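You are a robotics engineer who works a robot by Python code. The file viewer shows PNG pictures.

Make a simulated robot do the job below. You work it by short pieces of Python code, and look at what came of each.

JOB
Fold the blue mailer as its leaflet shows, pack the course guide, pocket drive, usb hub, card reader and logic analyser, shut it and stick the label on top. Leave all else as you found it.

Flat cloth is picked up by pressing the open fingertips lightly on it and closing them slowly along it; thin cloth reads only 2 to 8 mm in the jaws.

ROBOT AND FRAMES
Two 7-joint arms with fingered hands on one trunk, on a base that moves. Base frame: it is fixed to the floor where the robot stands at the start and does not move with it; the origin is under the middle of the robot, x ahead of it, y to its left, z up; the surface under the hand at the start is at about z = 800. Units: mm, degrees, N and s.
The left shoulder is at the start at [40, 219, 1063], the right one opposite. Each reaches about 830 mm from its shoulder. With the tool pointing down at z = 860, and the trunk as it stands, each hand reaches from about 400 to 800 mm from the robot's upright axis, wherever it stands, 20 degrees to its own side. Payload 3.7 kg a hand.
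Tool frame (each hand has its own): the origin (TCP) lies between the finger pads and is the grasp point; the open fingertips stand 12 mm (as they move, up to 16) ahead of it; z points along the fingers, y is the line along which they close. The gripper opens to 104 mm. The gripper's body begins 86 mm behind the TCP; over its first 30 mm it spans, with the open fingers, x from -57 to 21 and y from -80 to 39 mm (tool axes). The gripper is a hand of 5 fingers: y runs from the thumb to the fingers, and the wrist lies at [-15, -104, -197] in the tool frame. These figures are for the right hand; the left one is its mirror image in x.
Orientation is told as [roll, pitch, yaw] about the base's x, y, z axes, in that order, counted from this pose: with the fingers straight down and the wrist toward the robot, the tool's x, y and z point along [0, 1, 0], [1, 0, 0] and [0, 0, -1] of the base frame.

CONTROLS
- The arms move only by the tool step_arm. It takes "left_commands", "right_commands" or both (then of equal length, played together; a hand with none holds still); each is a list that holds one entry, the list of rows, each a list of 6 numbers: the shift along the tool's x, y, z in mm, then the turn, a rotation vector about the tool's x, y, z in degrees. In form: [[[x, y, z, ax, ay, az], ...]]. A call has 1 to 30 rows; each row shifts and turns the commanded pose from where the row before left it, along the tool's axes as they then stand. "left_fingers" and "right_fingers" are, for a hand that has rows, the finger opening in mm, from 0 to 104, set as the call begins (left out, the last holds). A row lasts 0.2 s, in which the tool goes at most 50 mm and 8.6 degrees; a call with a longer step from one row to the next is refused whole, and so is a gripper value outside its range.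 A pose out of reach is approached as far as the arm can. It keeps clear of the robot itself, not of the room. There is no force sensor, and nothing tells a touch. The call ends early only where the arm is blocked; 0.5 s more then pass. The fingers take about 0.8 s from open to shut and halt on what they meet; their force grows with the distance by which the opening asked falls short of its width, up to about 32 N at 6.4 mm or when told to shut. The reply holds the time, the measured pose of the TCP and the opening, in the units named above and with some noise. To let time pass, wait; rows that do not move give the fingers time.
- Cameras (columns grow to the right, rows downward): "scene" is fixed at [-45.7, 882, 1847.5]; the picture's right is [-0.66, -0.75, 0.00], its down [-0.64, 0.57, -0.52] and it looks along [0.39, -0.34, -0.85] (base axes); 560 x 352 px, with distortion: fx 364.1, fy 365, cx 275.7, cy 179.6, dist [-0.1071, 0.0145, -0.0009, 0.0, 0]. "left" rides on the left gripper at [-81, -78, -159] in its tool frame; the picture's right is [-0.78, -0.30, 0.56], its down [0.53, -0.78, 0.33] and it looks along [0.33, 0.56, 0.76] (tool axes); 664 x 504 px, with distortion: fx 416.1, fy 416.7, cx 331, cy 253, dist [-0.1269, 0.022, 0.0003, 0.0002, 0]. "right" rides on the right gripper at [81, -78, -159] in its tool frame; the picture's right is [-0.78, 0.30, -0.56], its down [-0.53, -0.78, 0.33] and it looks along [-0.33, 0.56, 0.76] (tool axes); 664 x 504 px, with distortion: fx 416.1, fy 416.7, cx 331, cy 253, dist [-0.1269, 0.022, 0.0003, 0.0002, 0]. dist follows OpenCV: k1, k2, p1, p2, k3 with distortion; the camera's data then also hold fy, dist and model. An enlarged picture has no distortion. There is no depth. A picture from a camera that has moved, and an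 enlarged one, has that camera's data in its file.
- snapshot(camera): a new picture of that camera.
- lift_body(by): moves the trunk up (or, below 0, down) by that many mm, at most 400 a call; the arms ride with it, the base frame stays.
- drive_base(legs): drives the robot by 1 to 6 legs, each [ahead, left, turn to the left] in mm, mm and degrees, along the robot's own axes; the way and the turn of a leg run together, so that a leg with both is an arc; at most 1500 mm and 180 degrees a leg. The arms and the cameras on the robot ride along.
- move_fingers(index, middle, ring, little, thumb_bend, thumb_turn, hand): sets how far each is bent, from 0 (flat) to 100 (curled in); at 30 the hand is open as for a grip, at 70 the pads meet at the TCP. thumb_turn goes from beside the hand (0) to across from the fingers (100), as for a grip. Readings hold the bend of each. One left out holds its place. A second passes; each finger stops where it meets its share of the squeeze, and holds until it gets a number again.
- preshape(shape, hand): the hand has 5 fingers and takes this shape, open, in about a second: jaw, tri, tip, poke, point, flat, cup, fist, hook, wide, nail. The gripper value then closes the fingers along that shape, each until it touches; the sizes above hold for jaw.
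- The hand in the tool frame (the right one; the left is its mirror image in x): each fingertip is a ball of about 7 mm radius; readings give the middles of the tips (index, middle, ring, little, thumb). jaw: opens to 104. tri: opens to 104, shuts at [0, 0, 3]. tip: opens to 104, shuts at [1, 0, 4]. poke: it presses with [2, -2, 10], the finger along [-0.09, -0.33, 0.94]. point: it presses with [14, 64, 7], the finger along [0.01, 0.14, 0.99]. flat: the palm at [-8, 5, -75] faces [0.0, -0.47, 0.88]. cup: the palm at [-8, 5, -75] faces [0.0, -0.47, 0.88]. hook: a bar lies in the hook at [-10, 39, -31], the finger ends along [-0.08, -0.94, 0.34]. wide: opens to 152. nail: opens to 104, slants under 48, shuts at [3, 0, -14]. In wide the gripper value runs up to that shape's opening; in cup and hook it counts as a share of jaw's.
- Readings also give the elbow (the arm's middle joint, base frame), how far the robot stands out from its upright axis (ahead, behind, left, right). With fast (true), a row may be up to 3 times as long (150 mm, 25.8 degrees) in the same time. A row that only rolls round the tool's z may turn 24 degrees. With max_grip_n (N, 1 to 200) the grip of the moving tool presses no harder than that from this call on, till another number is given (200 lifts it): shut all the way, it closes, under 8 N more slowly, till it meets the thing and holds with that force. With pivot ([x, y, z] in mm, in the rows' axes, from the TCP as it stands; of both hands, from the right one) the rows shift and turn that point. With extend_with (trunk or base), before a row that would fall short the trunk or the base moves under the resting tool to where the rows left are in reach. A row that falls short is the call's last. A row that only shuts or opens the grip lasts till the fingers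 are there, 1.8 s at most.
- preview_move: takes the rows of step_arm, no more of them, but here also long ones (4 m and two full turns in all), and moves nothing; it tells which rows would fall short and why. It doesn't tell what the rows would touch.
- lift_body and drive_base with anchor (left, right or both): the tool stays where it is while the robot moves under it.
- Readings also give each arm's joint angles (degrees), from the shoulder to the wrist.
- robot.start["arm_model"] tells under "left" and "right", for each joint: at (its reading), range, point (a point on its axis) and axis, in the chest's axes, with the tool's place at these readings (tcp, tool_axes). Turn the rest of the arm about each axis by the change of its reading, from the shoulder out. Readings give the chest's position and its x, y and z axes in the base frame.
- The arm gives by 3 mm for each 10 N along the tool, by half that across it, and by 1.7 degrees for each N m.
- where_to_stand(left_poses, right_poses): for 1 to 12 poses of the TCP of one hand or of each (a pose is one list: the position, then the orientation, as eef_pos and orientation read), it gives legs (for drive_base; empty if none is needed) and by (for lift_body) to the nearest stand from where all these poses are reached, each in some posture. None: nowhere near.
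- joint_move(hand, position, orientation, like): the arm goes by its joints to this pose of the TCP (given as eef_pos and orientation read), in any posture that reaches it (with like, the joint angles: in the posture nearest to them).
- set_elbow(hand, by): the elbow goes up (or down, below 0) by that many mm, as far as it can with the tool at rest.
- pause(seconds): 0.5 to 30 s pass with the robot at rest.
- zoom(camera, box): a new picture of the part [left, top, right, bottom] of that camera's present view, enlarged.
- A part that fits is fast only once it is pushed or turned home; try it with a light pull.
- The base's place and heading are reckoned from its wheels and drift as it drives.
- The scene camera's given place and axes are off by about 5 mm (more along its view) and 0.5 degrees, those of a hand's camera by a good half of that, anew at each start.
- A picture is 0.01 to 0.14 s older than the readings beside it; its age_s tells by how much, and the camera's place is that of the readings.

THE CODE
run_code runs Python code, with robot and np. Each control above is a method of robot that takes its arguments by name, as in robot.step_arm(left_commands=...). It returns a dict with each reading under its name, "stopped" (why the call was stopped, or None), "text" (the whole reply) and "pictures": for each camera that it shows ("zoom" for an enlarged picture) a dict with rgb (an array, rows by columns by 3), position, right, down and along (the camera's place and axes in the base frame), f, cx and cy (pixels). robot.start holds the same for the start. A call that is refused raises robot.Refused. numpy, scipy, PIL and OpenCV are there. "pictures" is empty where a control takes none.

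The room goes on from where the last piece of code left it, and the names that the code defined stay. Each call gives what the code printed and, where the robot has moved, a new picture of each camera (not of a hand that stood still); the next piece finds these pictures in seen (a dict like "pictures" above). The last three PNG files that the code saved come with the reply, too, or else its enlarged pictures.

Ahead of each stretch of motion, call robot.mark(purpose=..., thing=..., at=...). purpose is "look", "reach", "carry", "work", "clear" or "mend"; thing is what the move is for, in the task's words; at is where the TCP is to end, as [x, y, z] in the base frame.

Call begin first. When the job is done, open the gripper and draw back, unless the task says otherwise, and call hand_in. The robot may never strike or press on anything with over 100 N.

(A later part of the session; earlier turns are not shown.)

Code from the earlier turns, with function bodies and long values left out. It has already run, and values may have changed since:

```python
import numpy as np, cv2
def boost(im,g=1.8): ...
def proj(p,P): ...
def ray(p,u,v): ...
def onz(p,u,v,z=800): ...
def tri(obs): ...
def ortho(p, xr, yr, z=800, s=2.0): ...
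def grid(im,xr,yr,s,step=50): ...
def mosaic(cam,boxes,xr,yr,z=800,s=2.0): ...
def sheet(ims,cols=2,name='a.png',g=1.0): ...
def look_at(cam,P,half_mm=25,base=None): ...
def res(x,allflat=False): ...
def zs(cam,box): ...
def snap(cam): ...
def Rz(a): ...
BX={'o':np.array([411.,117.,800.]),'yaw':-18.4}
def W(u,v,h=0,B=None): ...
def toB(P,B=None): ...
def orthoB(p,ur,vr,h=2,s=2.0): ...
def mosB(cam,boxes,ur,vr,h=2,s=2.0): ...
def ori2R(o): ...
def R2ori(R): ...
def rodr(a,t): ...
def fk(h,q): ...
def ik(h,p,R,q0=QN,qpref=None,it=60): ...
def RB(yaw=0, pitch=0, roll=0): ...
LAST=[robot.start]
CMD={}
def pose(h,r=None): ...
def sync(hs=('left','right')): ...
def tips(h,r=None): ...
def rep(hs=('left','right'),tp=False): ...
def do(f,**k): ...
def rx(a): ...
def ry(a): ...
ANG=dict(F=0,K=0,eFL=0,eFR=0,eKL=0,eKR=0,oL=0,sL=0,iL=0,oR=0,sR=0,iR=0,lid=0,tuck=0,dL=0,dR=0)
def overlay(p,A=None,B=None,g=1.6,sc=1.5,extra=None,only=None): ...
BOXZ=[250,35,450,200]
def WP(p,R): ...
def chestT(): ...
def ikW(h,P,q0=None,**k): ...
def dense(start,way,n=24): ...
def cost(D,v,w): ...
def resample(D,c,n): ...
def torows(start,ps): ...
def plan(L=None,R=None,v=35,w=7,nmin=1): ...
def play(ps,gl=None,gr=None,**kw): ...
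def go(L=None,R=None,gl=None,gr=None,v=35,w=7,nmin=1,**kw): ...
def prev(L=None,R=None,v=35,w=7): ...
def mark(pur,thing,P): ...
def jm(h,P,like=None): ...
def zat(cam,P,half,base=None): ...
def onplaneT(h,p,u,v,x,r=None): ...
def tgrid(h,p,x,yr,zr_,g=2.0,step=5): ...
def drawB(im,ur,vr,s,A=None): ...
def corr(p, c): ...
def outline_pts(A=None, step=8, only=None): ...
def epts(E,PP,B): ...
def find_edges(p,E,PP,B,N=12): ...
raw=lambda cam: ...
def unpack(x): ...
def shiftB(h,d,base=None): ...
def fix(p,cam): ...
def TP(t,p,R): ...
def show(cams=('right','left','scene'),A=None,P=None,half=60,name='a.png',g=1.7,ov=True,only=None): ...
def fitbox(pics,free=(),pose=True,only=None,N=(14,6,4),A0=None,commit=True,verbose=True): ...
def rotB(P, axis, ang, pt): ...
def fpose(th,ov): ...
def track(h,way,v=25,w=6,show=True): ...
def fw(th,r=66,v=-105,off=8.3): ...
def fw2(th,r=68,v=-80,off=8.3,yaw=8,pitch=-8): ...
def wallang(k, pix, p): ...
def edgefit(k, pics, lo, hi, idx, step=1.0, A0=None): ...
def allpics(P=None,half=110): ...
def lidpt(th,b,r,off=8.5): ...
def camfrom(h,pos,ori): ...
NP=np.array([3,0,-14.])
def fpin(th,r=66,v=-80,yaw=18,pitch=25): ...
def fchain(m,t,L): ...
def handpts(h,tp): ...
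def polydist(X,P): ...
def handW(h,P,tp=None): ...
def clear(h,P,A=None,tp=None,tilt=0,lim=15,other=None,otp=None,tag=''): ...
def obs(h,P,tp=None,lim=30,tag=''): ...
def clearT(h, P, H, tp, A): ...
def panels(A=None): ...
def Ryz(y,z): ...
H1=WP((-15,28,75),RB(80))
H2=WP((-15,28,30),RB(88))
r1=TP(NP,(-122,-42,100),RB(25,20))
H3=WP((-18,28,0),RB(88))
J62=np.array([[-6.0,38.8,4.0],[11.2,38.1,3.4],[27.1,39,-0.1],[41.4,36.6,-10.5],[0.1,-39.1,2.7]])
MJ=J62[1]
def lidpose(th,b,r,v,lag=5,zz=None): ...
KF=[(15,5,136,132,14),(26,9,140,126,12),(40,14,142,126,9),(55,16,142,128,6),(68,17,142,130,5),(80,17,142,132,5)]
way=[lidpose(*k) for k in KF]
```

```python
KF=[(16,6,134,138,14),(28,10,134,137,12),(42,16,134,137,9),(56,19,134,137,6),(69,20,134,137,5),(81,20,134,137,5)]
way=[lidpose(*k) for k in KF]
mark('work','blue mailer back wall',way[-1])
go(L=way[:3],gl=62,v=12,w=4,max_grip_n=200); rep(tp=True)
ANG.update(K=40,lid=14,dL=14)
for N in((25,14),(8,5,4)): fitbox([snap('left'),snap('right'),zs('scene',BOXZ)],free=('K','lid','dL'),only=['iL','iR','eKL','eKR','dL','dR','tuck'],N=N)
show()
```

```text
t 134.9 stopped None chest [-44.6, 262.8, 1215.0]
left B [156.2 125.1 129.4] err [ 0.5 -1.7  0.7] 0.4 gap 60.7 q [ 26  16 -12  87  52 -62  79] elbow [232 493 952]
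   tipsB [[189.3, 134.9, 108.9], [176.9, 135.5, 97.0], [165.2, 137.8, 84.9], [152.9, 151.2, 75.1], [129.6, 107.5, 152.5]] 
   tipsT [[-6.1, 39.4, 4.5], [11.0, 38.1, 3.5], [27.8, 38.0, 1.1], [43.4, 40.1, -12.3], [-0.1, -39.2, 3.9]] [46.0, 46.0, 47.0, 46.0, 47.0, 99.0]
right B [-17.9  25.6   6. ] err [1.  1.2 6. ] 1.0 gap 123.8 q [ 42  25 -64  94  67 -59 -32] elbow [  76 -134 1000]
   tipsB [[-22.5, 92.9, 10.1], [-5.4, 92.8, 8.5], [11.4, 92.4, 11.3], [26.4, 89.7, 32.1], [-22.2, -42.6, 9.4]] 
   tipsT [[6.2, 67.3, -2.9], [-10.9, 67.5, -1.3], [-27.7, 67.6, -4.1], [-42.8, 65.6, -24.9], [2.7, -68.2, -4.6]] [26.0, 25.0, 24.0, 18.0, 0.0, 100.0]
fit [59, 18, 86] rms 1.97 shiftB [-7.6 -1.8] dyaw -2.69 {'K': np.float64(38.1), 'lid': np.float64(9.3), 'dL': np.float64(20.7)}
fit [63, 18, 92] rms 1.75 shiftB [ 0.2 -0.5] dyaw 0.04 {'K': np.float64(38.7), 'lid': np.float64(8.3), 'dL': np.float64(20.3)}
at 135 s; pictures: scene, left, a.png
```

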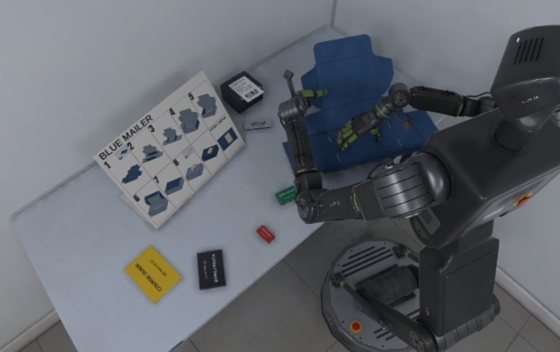

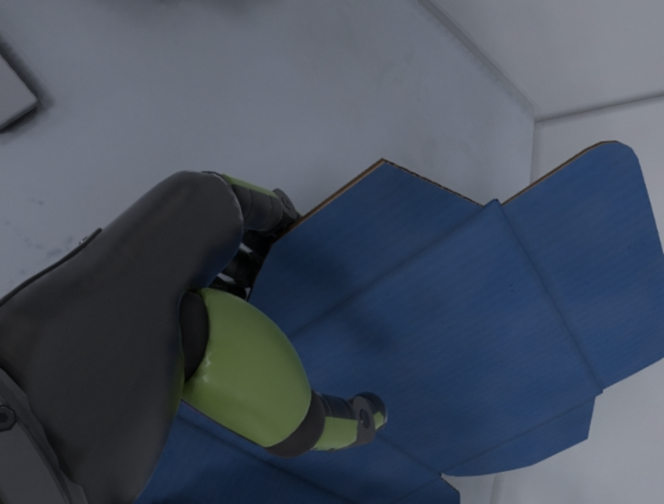

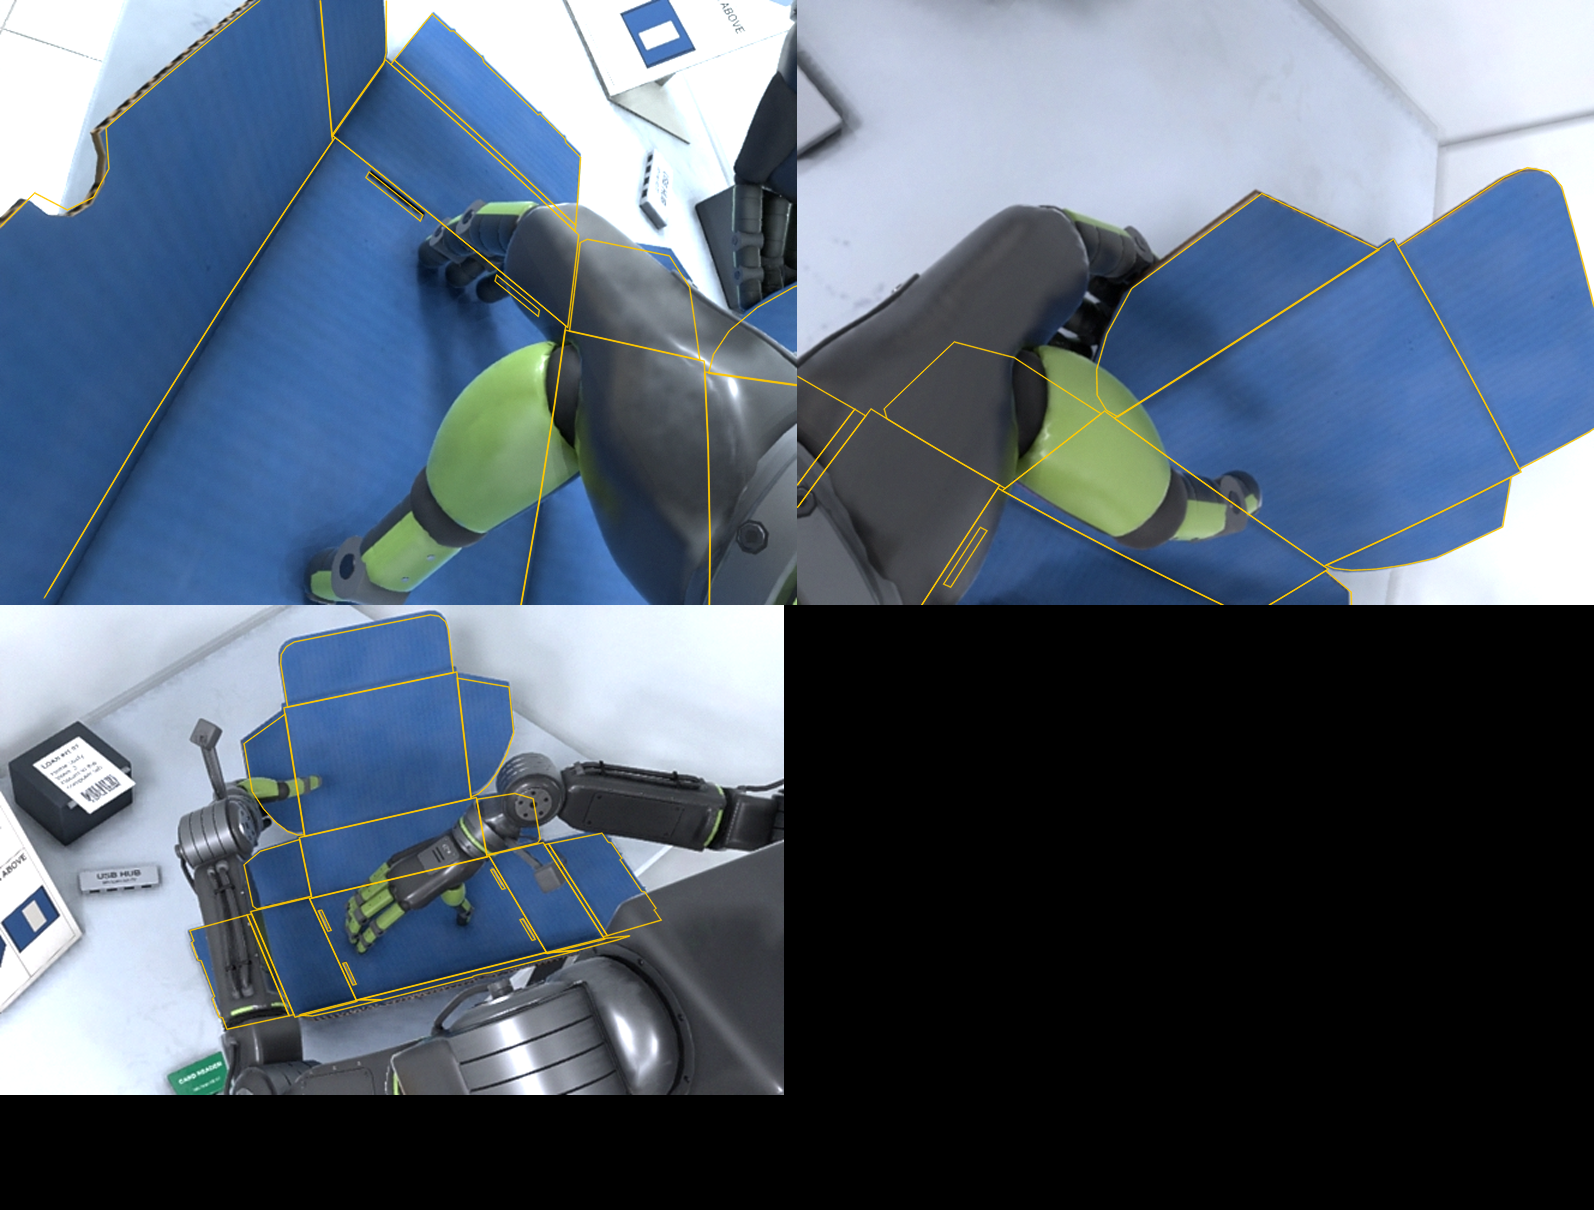

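```python
KF=[(50,11,136,136,8),(62,12,136,136,5),(73,12,136,136,5),(84,12,136,136,5)]
way=[lidpose(*k) for k in KF]
go(L=way,R=[shiftB('right',(0,0,-1.5))],v=12,w=4); rep()
ANG.update(K=82,lid=9,dL=18)
def fitall(free,only=('iL','iR','eKL','eKR','dL','dR','tuck'),Ns=((25,14),(8,5,4)),box=[250,15,460,205],pose=True):
    pics=[snap('left'),snap('right'),zs('scene',box)]
    for N in Ns: fitbox(pics,free=free,only=list(only),N=N,pose=pose,verbose=N is Ns[-1])
BOXZ=[250,10,460,205]
fitall(('K','lid','dL')); show()
```

```text
t 137.9 stopped None chest [-44.4, 263.4, 1215.2]
left B [ 55.2 129.3 146.4] err [ 1.2 -1.8 -0.8] 0.2 gap 60.2 q [ 10  26 -10 102  80 -48  24] elbow [168 568 937]
right B [-11.3  27.4   5.9] err [1.3 1.3 7.4] 1.0 gap 123.4 q [ 42  25 -64  93  67 -59 -32] elbow [  78 -135 1002]
fit [50, 26, 88] rms 1.69 shiftB [-0.1  1.2] dyaw -0.04 {'K': np.float64(89.4), 'lid': np.float64(0.7), 'dL': np.float64(10.7)}
at 138 s; pictures: scene, left, a.png
```

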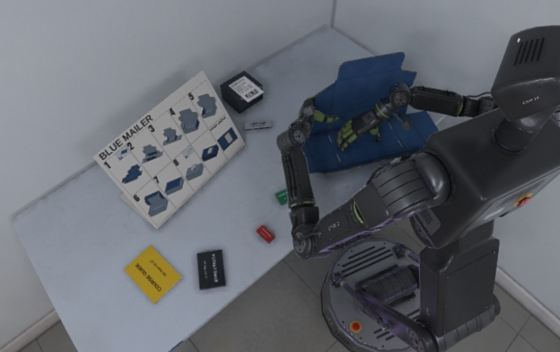

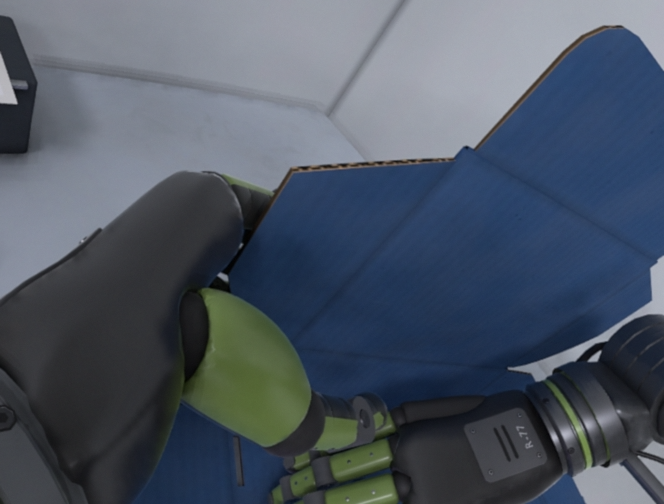

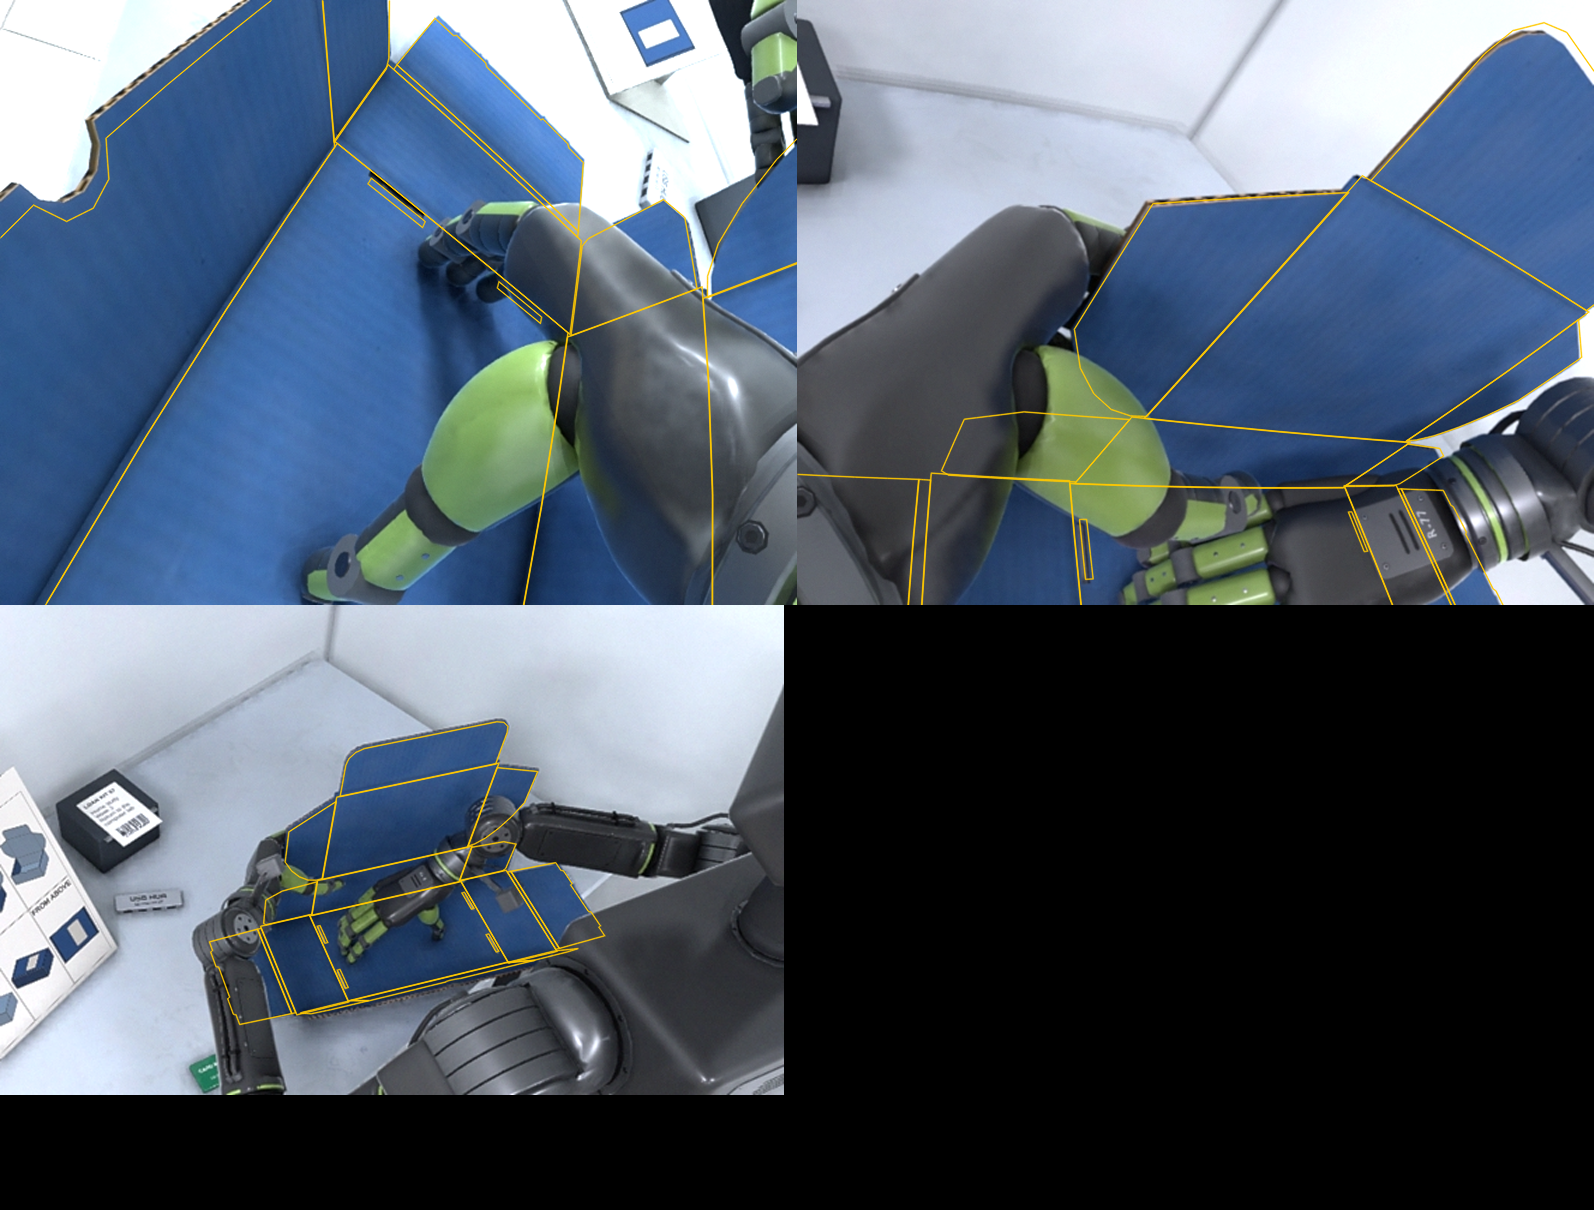

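```python
print(BX,toB(LAST[0]['chest position']).round())
J62R=J62*[-1,1,1]
S1=WP((-20,10,60),RB(85)); S2=WP((15,-190,70),RB(50)); S3=WP((30,-248,30),RB(32)); S4=WP((30,-248,6),RB(32))
track('right',[S1,S2,S3,S4]); prev(R=[S1,S2,S3,S4])
for K in(60,90,115,135,150): clear('right',S4,{'K':K,'lid':4,'F':50},tp=J62R,lim=14)
def lid2(th,b,r,v):
    u,h=lidpt(th,b,r); lam=th+b; f=np.clip((lam-95)/55,0,1); l=np.radians(90+(lam-95)*0.45)
    z=np.array([0.10,-0.93,-0.36])*(1-f)+np.array([0.22,-0.72,-0.66])*f
    return TP(MJ,(u,v,h),Ryz((np.sin(l),0.05,-np.cos(l)),z))
for k in((100,4,140,138),(115,4,140,142),(130,4,138,148),(145,4,134,150)):
    P=lid2(*k); clear('left',P,{'K':k[0],'lid':k[1],'F':50,'dL':8},tp=J62,lim=12); obs('left',P,J62)
```

```text
{'o': array([349.01788228, 110.27257459, 801.7       ]), 'yaw': np.float64(-25.999767331216496)} [-421.  -35.  414.]
right max err 0.0 end q [23, 65, -52, 112, 42, -42, 26] elbow [-100.0, -248.0, 1085.0] min y elbow/wrist -254 -152 min z elbow 1009
PREVIEW 11 every row is in reach
right fingertips at the last pose, as now bent (base frame): [[334.0, -113.0, 812.0], [338.0, -130.0, 811.0], [339.0, -147.0, 814.0], [339.0, -162.0, 834.0], [199.0, -129.0, 813.0]]
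 right [30, -248, 6] oR:indextip 10; iR:indextip -7; table:indextip -5
 right [30, -248, 6] oR:indextip 10; iR:indextip -7; table:indextip -5
 right [30, -248, 6] oR:indextip 10; iR:indextip -7; table:indextip -5
 right [30, -248, 6] eKR:index 14; oR:indextip 10; iR:indextip -7; table:indextip -5
 right [30, -248, 6] oR:indextip 10; iR:indextip -7; table:indextip -5
 left [23, 133, 148] lid:indextip 11; dL:littletip -2
    q [6, 32, -11, 108, 81, -45, 23] e 0 elb [156, 598, 948] 
 left [-13, 137, 134] dL:littletip -1
    q [-3, 34, -9, 115, 79, -41, 16] e 0 elb [123, 623, 952] 
 left [-43, 143, 110] dL:littletip 1
    q [-11, 36, -7, 118, 80, -37, 5] e 0 elb [92, 641, 959] 
 left [-65, 146, 79] eFL:thumb 8; dL:ringtip 2
    q [-16, 38, -8, 118, 80, -31, -5] e 0 elb [72, 655, 968]
at 138 s; pictures: scene
```

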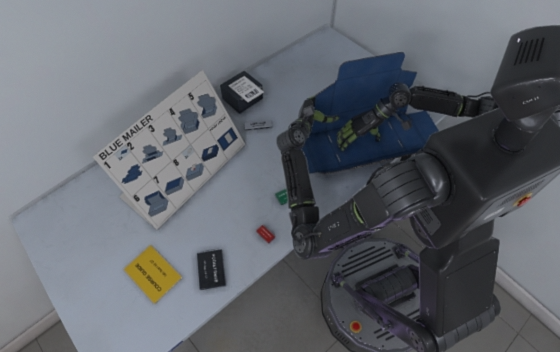

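```python
way=[lidpose(th,3,136,137,5) for th in(78,66,55,45)]
mark('work','blue mailer back wall',way[-1])
go(L=way,v=18,w=6); rep(('left',))
ANG.update(K=45,lid=0,dL=8); fitall(('K','lid','dL')); show()
```

```text
t 141.0 stopped None chest [-44.0, 263.0, 1215.2]
left B [164.6 125.6 126. ] err [-0.4 -2.2 -2.7] 0.2 gap 60.4 q [ 30  15 -14  83  53 -64  84] elbow [246 477 957]
fit [57, 18, 101] rms 1.54 shiftB [-0.3  0.2] dyaw -0.07 {'K': np.float64(43.6), 'lid': np.float64(3.9), 'dL': np.float64(11.6)}
at 141 s; pictures: scene, left, a.png
```

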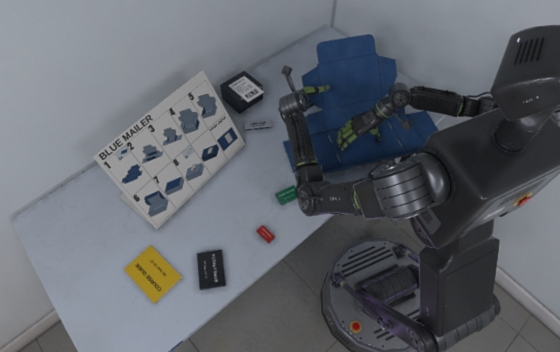

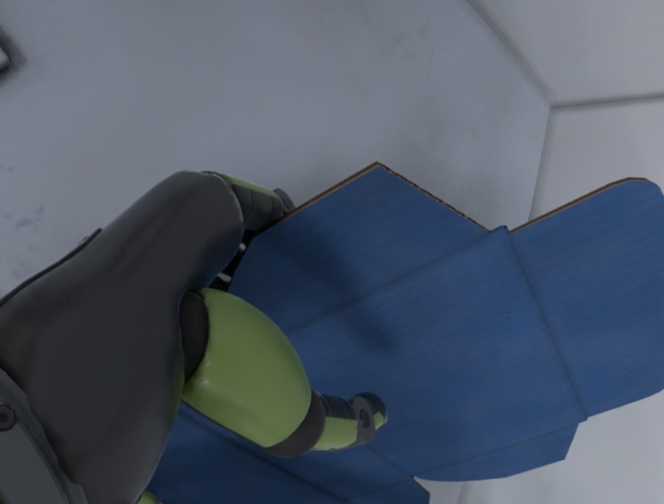

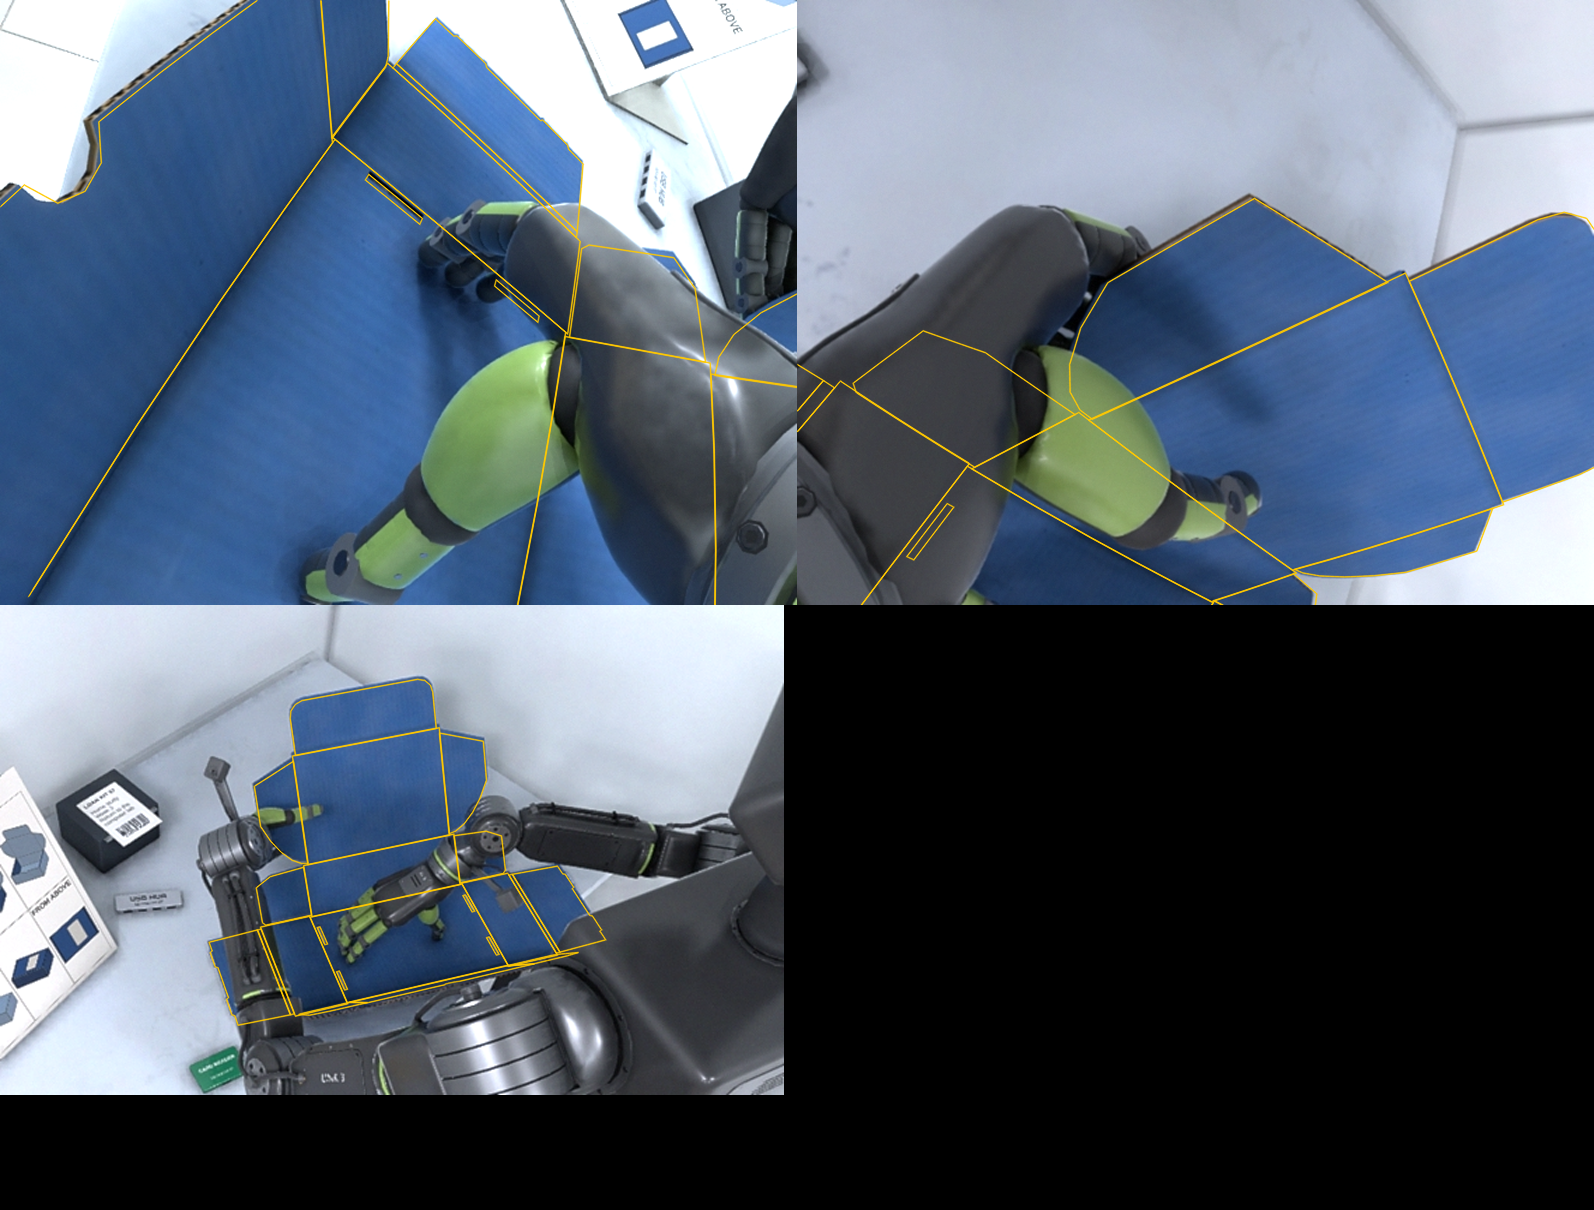

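```python
import inspect
print(BX, ANG)
rep(tp=True)
show()
```

```text
{'o': array([346.16673495, 113.40680321, 801.7       ]), 'yaw': np.float64(-26.684056061090924)} {'F': 55.0, 'K': np.float64(43.55855991949294), 'eFL': 0, 'eFR': 0, 'eKL': 0, 'eKR': 0, 'oL': np.float64(-0.24529505943471286), 'sL': 0, 'iL': 0, 'oR': np.float64(-0.17501431412394375), 'sR': 0, 'iR': 0, 'lid': np.float64(3.8768661007351155), 'tuck': 0, 'dL': np.float64(11.643065915475985), 'dR': 0, 'bz': 0, 'bp': 0, 'br': 0}
t 141.0 stopped None chest [-44.0, 263.0, 1215.2]
left B [167. 126. 126.] err [-0.4 -2.2 -2.7] 0.2 gap 60.4 q [ 30  15 -14  83  53 -64  84] elbow [246 477 957]
   tipsB [[195.4, 136.8, 103.3], [183.6, 135.2, 91.0], [170.6, 135.8, 80.1], [156.5, 147.5, 70.6], [144.2, 108.5, 152.9]] 
   tipsT [[-6.1, 37.3, 3.3], [11.0, 38.1, 3.5], [27.8, 38.0, 1.1], [43.4, 40.1, -12.3], [-0.1, -39.2, 3.9]] [47.0, 46.0, 46.0, 46.0, 47.0, 99.0]
right B [-9.2 27.3  6.1] err [ 2.  -0.1  7.6] 1.3 gap 123.2 q [ 42  25 -64  93  67 -59 -32] elbow [  78 -135 1002]
   tipsB [[-18.2, 94.2, 10.5], [-1.4, 95.3, 8.8], [15.7, 95.9, 11.8], [30.8, 94.0, 32.6], [-10.8, -41.6, 7.2]] 
   tipsT [[6.2, 67.3, -2.9], [-10.6, 67.7, -1.1], [-27.7, 67.6, -4.1], [-42.8, 65.6, -24.9], [4.5, -68.7, -2.7]] [26.0, 25.0, 24.0, 18.0, 0.0, 97.0]
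at 141 s; pictures: a.png
```

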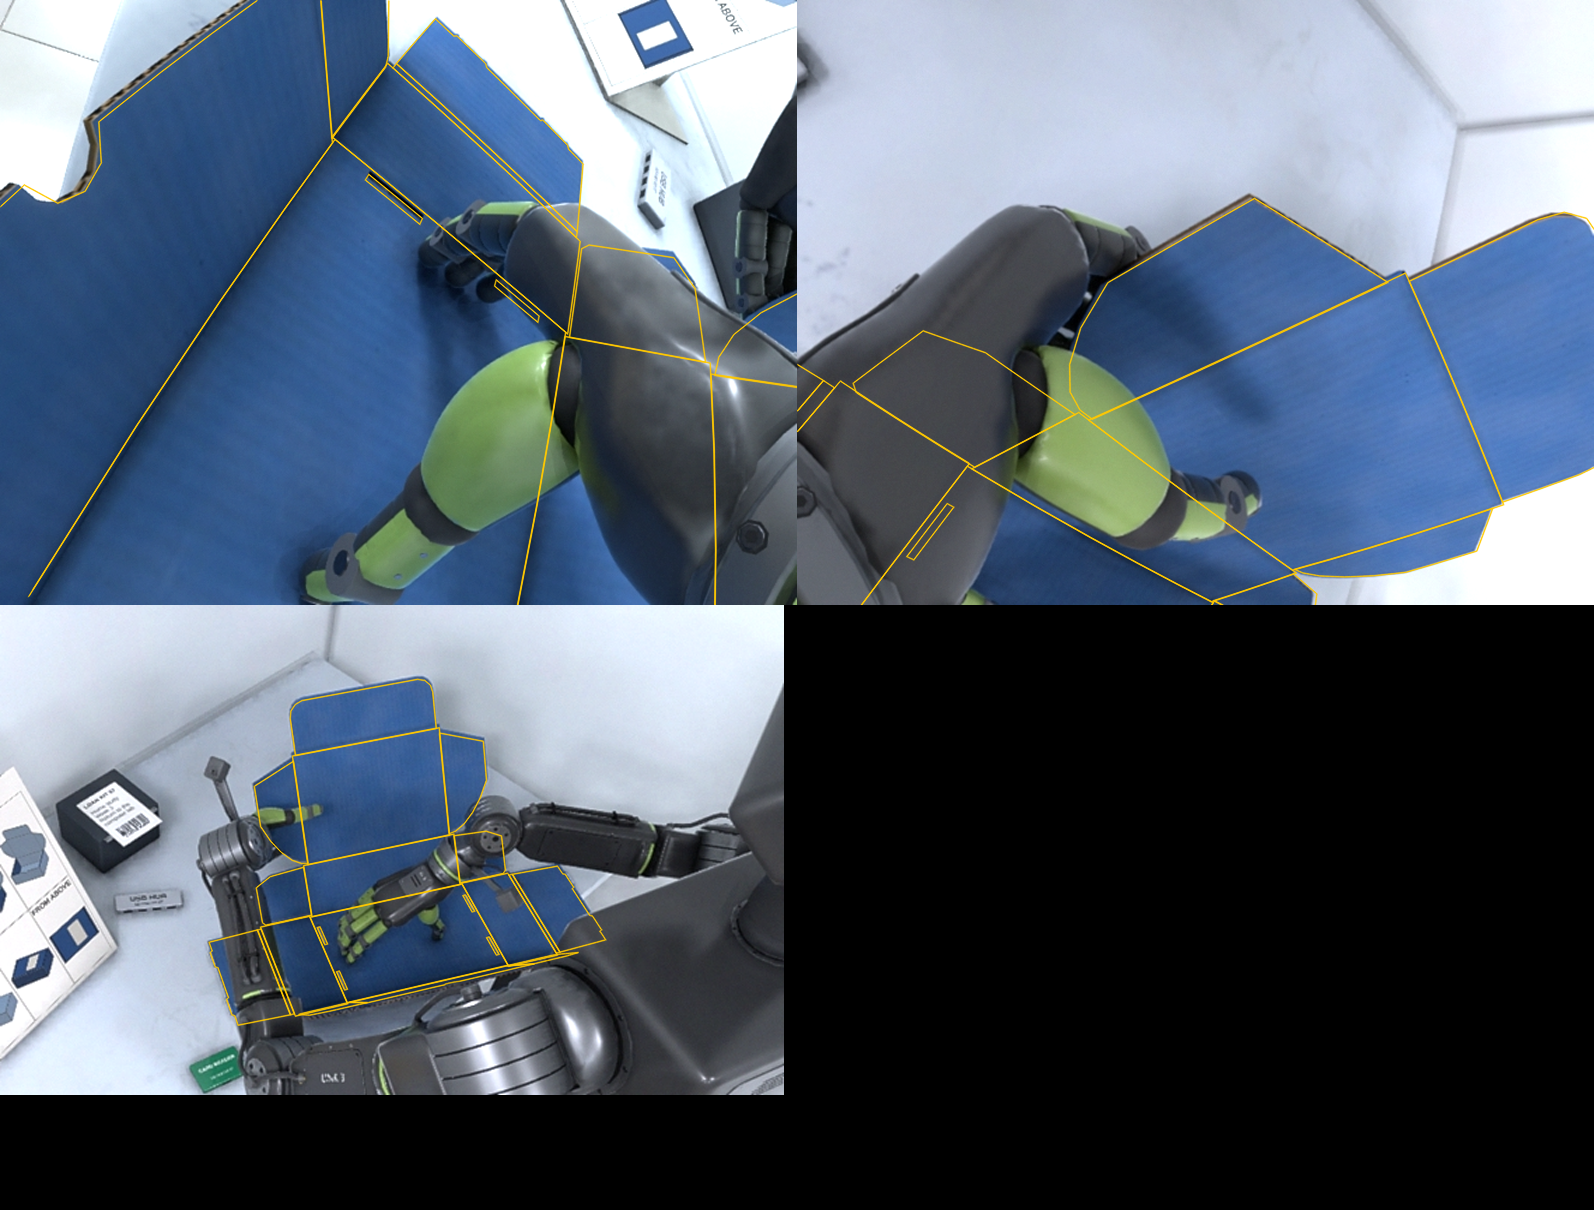

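```python
S1=WP((-20,10,60),RB(85)); S2=WP((15,-190,70),RB(50)); S3=WP((30,-248,30),RB(32)); S4=WP((30,-248,9),RB(32))
for S in (S1,S2,S3,S4): clear('right',S,tp=J62R,other=CMD['left'])
track('right',[S1,S2,S3,S4])
mark('reach','blue mailer (hold the blank down)',S3)
ok=go(R=[S1,S2,S3],gr=62,v=35,w=7)
rep(tp=True)
show()
```

```text
right [-20, 10, 60] 
 right [15, -190, 70] 
 right [30, -248, 30] 
 right [30, -248, 9] oR:indextip 10; iR:indextip -4; table:indextip -2
right max err 0.0 end q [22, 66, -52, 114, 40, -42, 29] elbow [-104.0, -249.0, 1088.0] min y elbow/wrist -254 -146 min z elbow 1008
t 143.7 stopped None chest [-44.2, 262.4, 1215.1]
left B [168.7 126.3 127.2] err [ 1.3 -1.9 -1.5] 0.2 gap 61.0 q [ 30  15 -14  83  53 -65  84] elbow [248 480 957]
   tipsB [[196.8, 135.9, 102.9], [185.1, 135.6, 92.2], [172.1, 136.2, 81.3], [157.9, 147.9, 71.9], [145.9, 108.7, 154.1]] 
   tipsT [[-4.8, 37.8, 4.7], [11.0, 38.1, 3.5], [27.8, 38.0, 1.1], [43.4, 40.1, -12.3], [-0.1, -39.2, 3.9]] [46.0, 46.0, 46.0, 46.0, 47.0, 99.0]
right B [  32.7 -251.1   31.3] err [ 2.7 -3.1  1.3] 0.2 gap 61.9 q [ 19  66 -44 116  45 -46  25] elbow [-110 -247 1087]
   tipsB [[61.6, -225.9, 27.3], [70.5, -240.6, 27.0], [79.9, -253.2, 31.1], [90.6, -265.8, 43.1], [-0.3, -271.6, 27.8]] 
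   tipsT [[6.0, 37.9, 4.0], [-11.2, 37.6, 4.2], [-26.9, 38.9, 0.0], [-43.2, 41.3, -12.0], [0.1, -38.8, 3.6]] [46.0, 46.0, 46.0, 46.0, 47.0, 99.0]
at 144 s; pictures: scene, right, a.png
```

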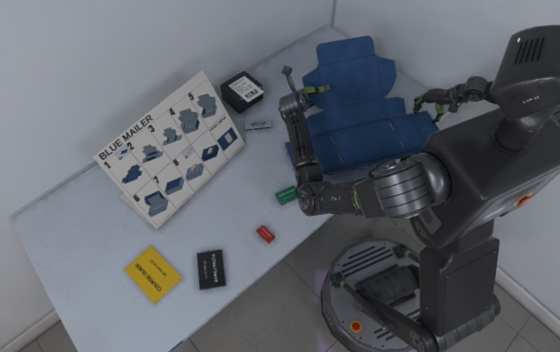

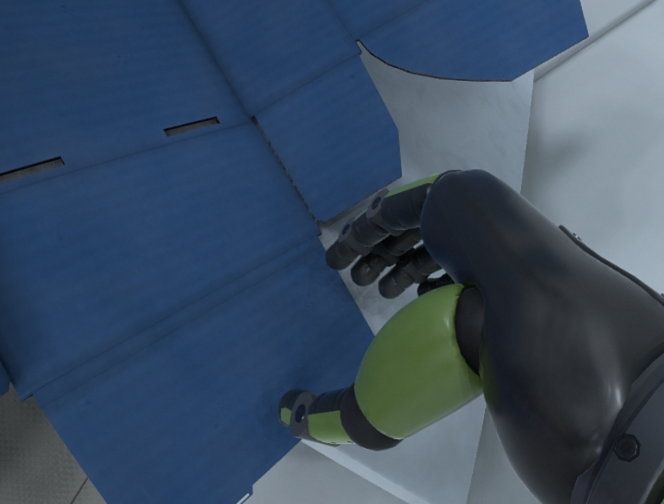

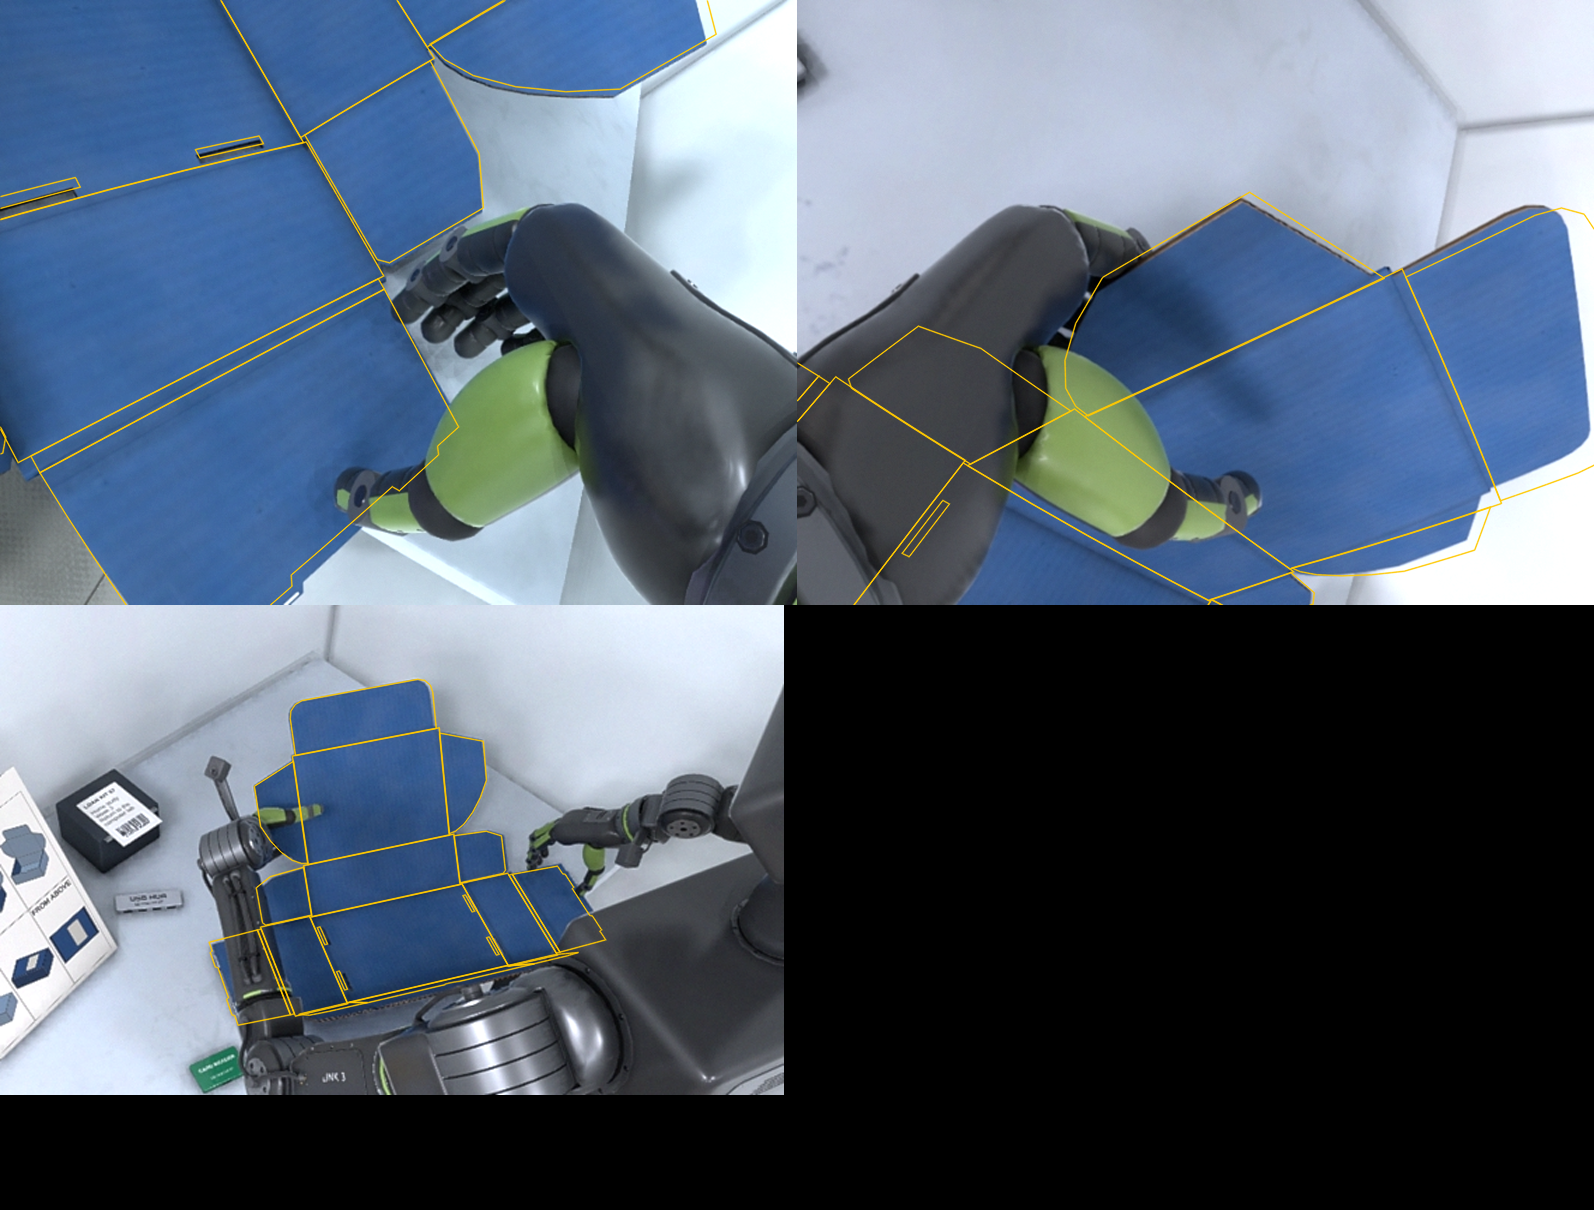

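```python
pics=[snap('left'),snap('right'),zs('scene',[250,15,460,205])]
B0=dict(BX); A0=dict(ANG)
for N in ((20,12),(8,5,4)):
    fitbox(pics,free=('K','lid','tuck','dL','dR','bp','bz','oR'),only=['iL','iR','eKL','eKR','dL','dR','tuck','slot'],N=N)
print(BX,ANG)
show()
```

```text
fit [53, 38, 115] rms 1.47 shiftB [-3.  -3.3] dyaw 0.82 {'K': np.float64(46.6), 'lid': np.float64(-1.5), 'tuck': np.float64(4.3), 'dL': np.float64(15.2), 'dR': np.float64(-2.4), 'bp': np.float64(1.4), 'bz': np.float64(1.1), 'oR': np.float64(0.6)}
fit [53, 38, 112] rms 1.3 shiftB [0.3 0.3] dyaw -0.08 {'K': np.float64(47.6), 'lid': np.float64(-1.8), 'tuck': np.float64(4.3), 'dL': np.float64(15.0), 'dR': np.float64(-3.1), 'bp': np.float64(1.9), 'bz': np.float64(1.6), 'oR': np.float64(0.7)}
{'o': array([342.37830668, 111.93947426, 801.7       ]), 'yaw': np.float64(-25.94576884546377)} {'F': 55.0, 'K': np.float64(47.59388061405331), 'eFL': 0, 'eFR': 0, 'eKL': 0, 'eKR': 0, 'oL': np.float64(-0.24529505943471286), 'sL': 0, 'iL': 0, 'oR': np.float64(0.6846629852348771), 'sR': 0, 'iR': 0, 'lid': np.float64(-1.8324818920374075), 'tuck': np.float64(4.284044441835212), 'dL': np.float64(15.017756853605674), 'dR': np.float64(-3.0633335886818416), 'bz': np.float64(1.6477843306584878), 'bp': np.float64(1.9277500156750693), 'br': 0}
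at 144 s; pictures: a.png
```

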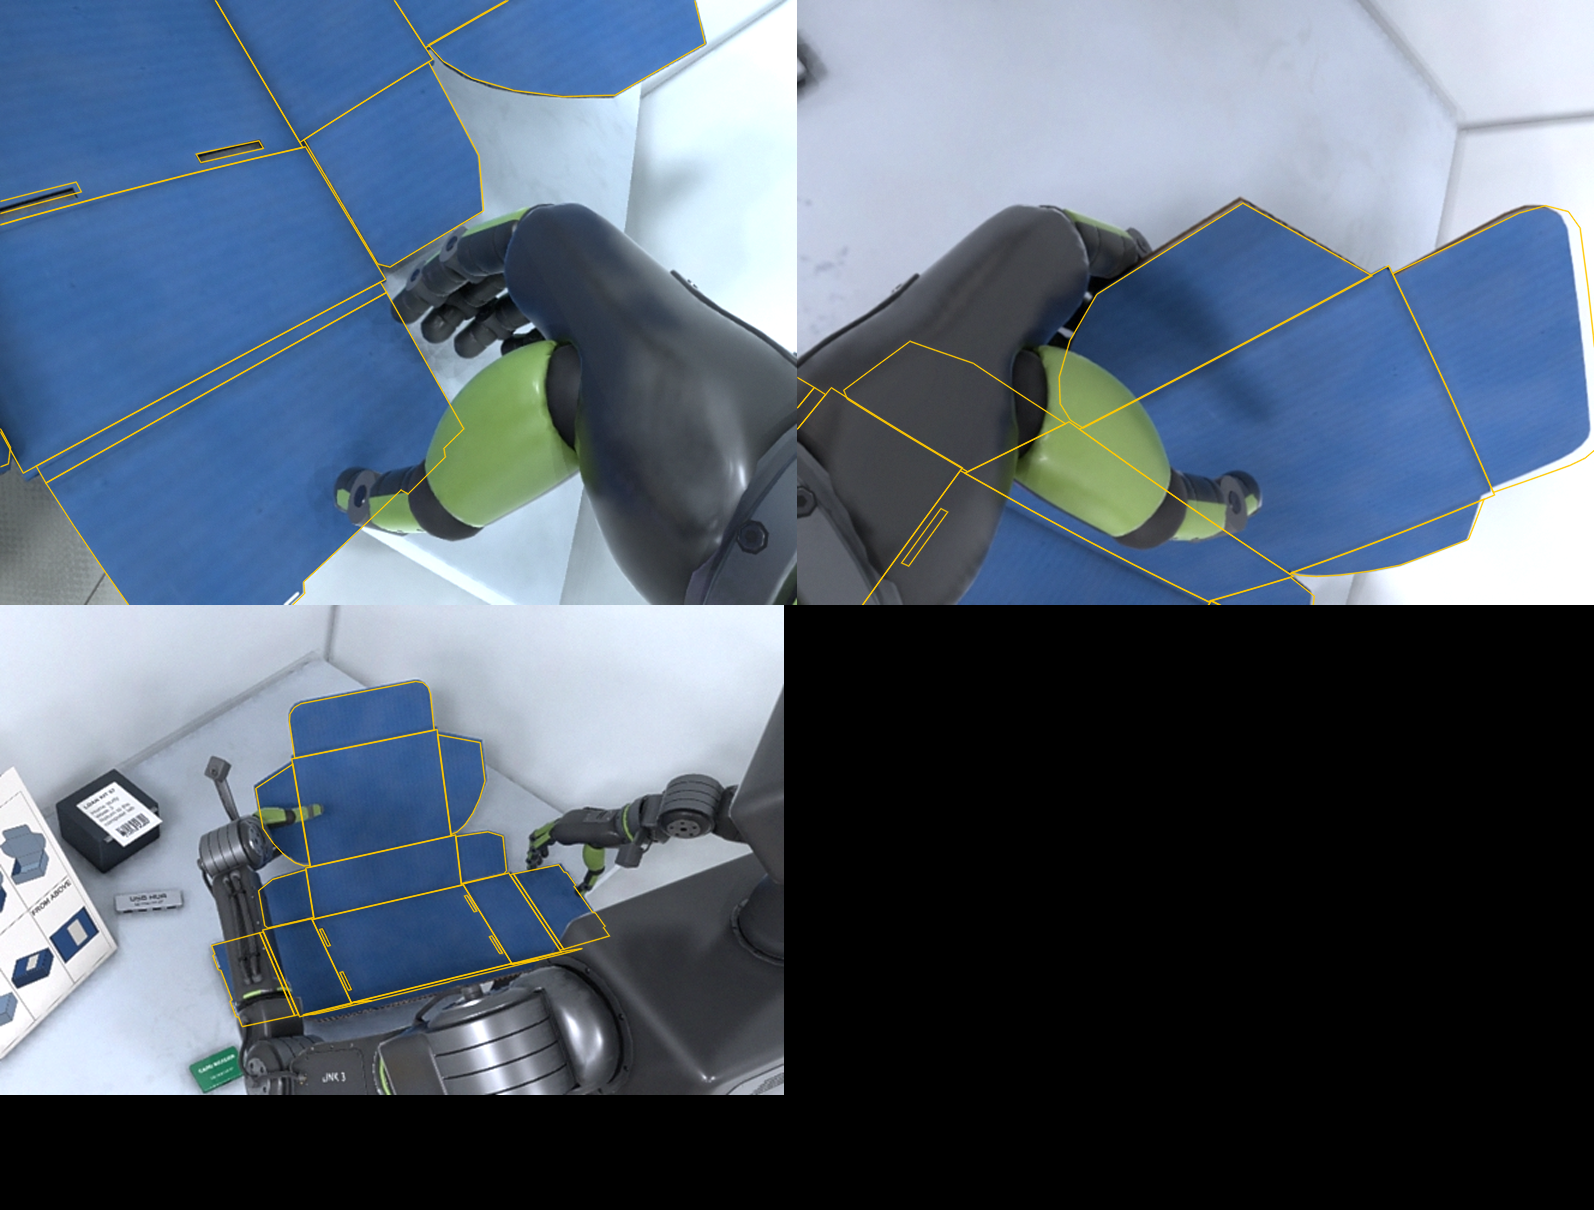

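```python
BX.update({'o':np.array([346.,112.,801.7]),'yaw':-26.3}); ANG.update(bp=0,bz=0,K=45,lid=2,tuck=0,dR=0,oR=0,oL=0)
S4=WP((24,-240,7),RB(32))
mark('work','blue mailer (hold the blank down)',S4)
go(R=[shiftB('right',(0,0,8),S4),S4],v=12)
rep(tp=True)
way=[lidpose(th,3,136,137,5) for th in (55,65,75,85)]+[lid2(100,4,140,138)]
for th,P in zip((55,65,75,85,100),way):
    clear('left',P,A={'K':th,'lid':3,'dL':11},other=CMD['right'],tag=th); obs('left',P)
track('left',way)
```

```text
t 144.8 stopped None chest [-44.9, 263.3, 1214.8]
left B [168.6 127.4 127. ] err [ 0.8 -1.1 -1.7] 0.1 gap 61.0 q [ 30  15 -14  83  53 -65  84] elbow [246 480 956]
   tipsB [[196.8, 136.9, 102.7], [185.2, 136.6, 92.0], [172.2, 137.3, 81.1], [158.1, 149.1, 71.7], [145.7, 109.9, 153.9]] 
   tipsT [[-4.8, 37.8, 4.7], [11.0, 38.1, 3.5], [27.8, 38.0, 1.1], [43.4, 40.1, -12.3], [-0.1, -39.2, 3.9]] [46.0, 46.0, 46.0, 46.0, 47.0, 99.0]
right B [  27.2 -239.5   13.7] err [3.2 0.5 6.7] 0.3 gap 61.1 q [ 17  64 -44 115  41 -45  26] elbow [-109 -239 1074]
   tipsB [[56.3, -216.0, 10.1], [65.8, -228.7, 10.8], [74.5, -242.0, 13.7], [85.1, -254.6, 25.7], [-5.8, -259.8, 10.0]] 
   tipsT [[4.7, 37.1, 3.7], [-11.1, 38.5, 2.9], [-26.9, 38.9, 0.0], [-43.2, 41.3, -12.0], [0.1, -38.8, 3.6]] [47.0, 47.0, 46.0, 46.0, 47.0, 99.0]
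55 left [141, 127, 140] lid:indextip 14; dL:index -10
    q [28, 27, -25, 91, 62, -52, 82] e 0 elb [247, 540, 973] 
65 left [115, 127, 148] lid:indextip 13; dL:index -10
    q [23, 30, -23, 96, 64, -48, 70] e 0 elb [228, 559, 966] 
75 left [89, 128, 151] lid:indextip 11; dL:index -9
    q [18, 31, -20, 100, 69, -44, 56] e 0 elb [207, 575, 960] 
85 left [62, 130, 151] lid:indextip 10; dL:index -5
    q [12, 31, -15, 103, 77, -44, 38] e 0 elb [184, 583, 952] 
100 left [23, 133, 148] lid:indextip 9; dL:index 2
    q [5, 32, -11, 108, 81, -44, 23] e 0 elb [156, 602, 949] 
left max err 0.0 end q [7, 37, -15, 108, 84, -39, 24] elbow [165.0, 618.0, 963.0] min y elbow/wrist 497 350 min z elbow 956
at 145 s; pictures: scene, right
```

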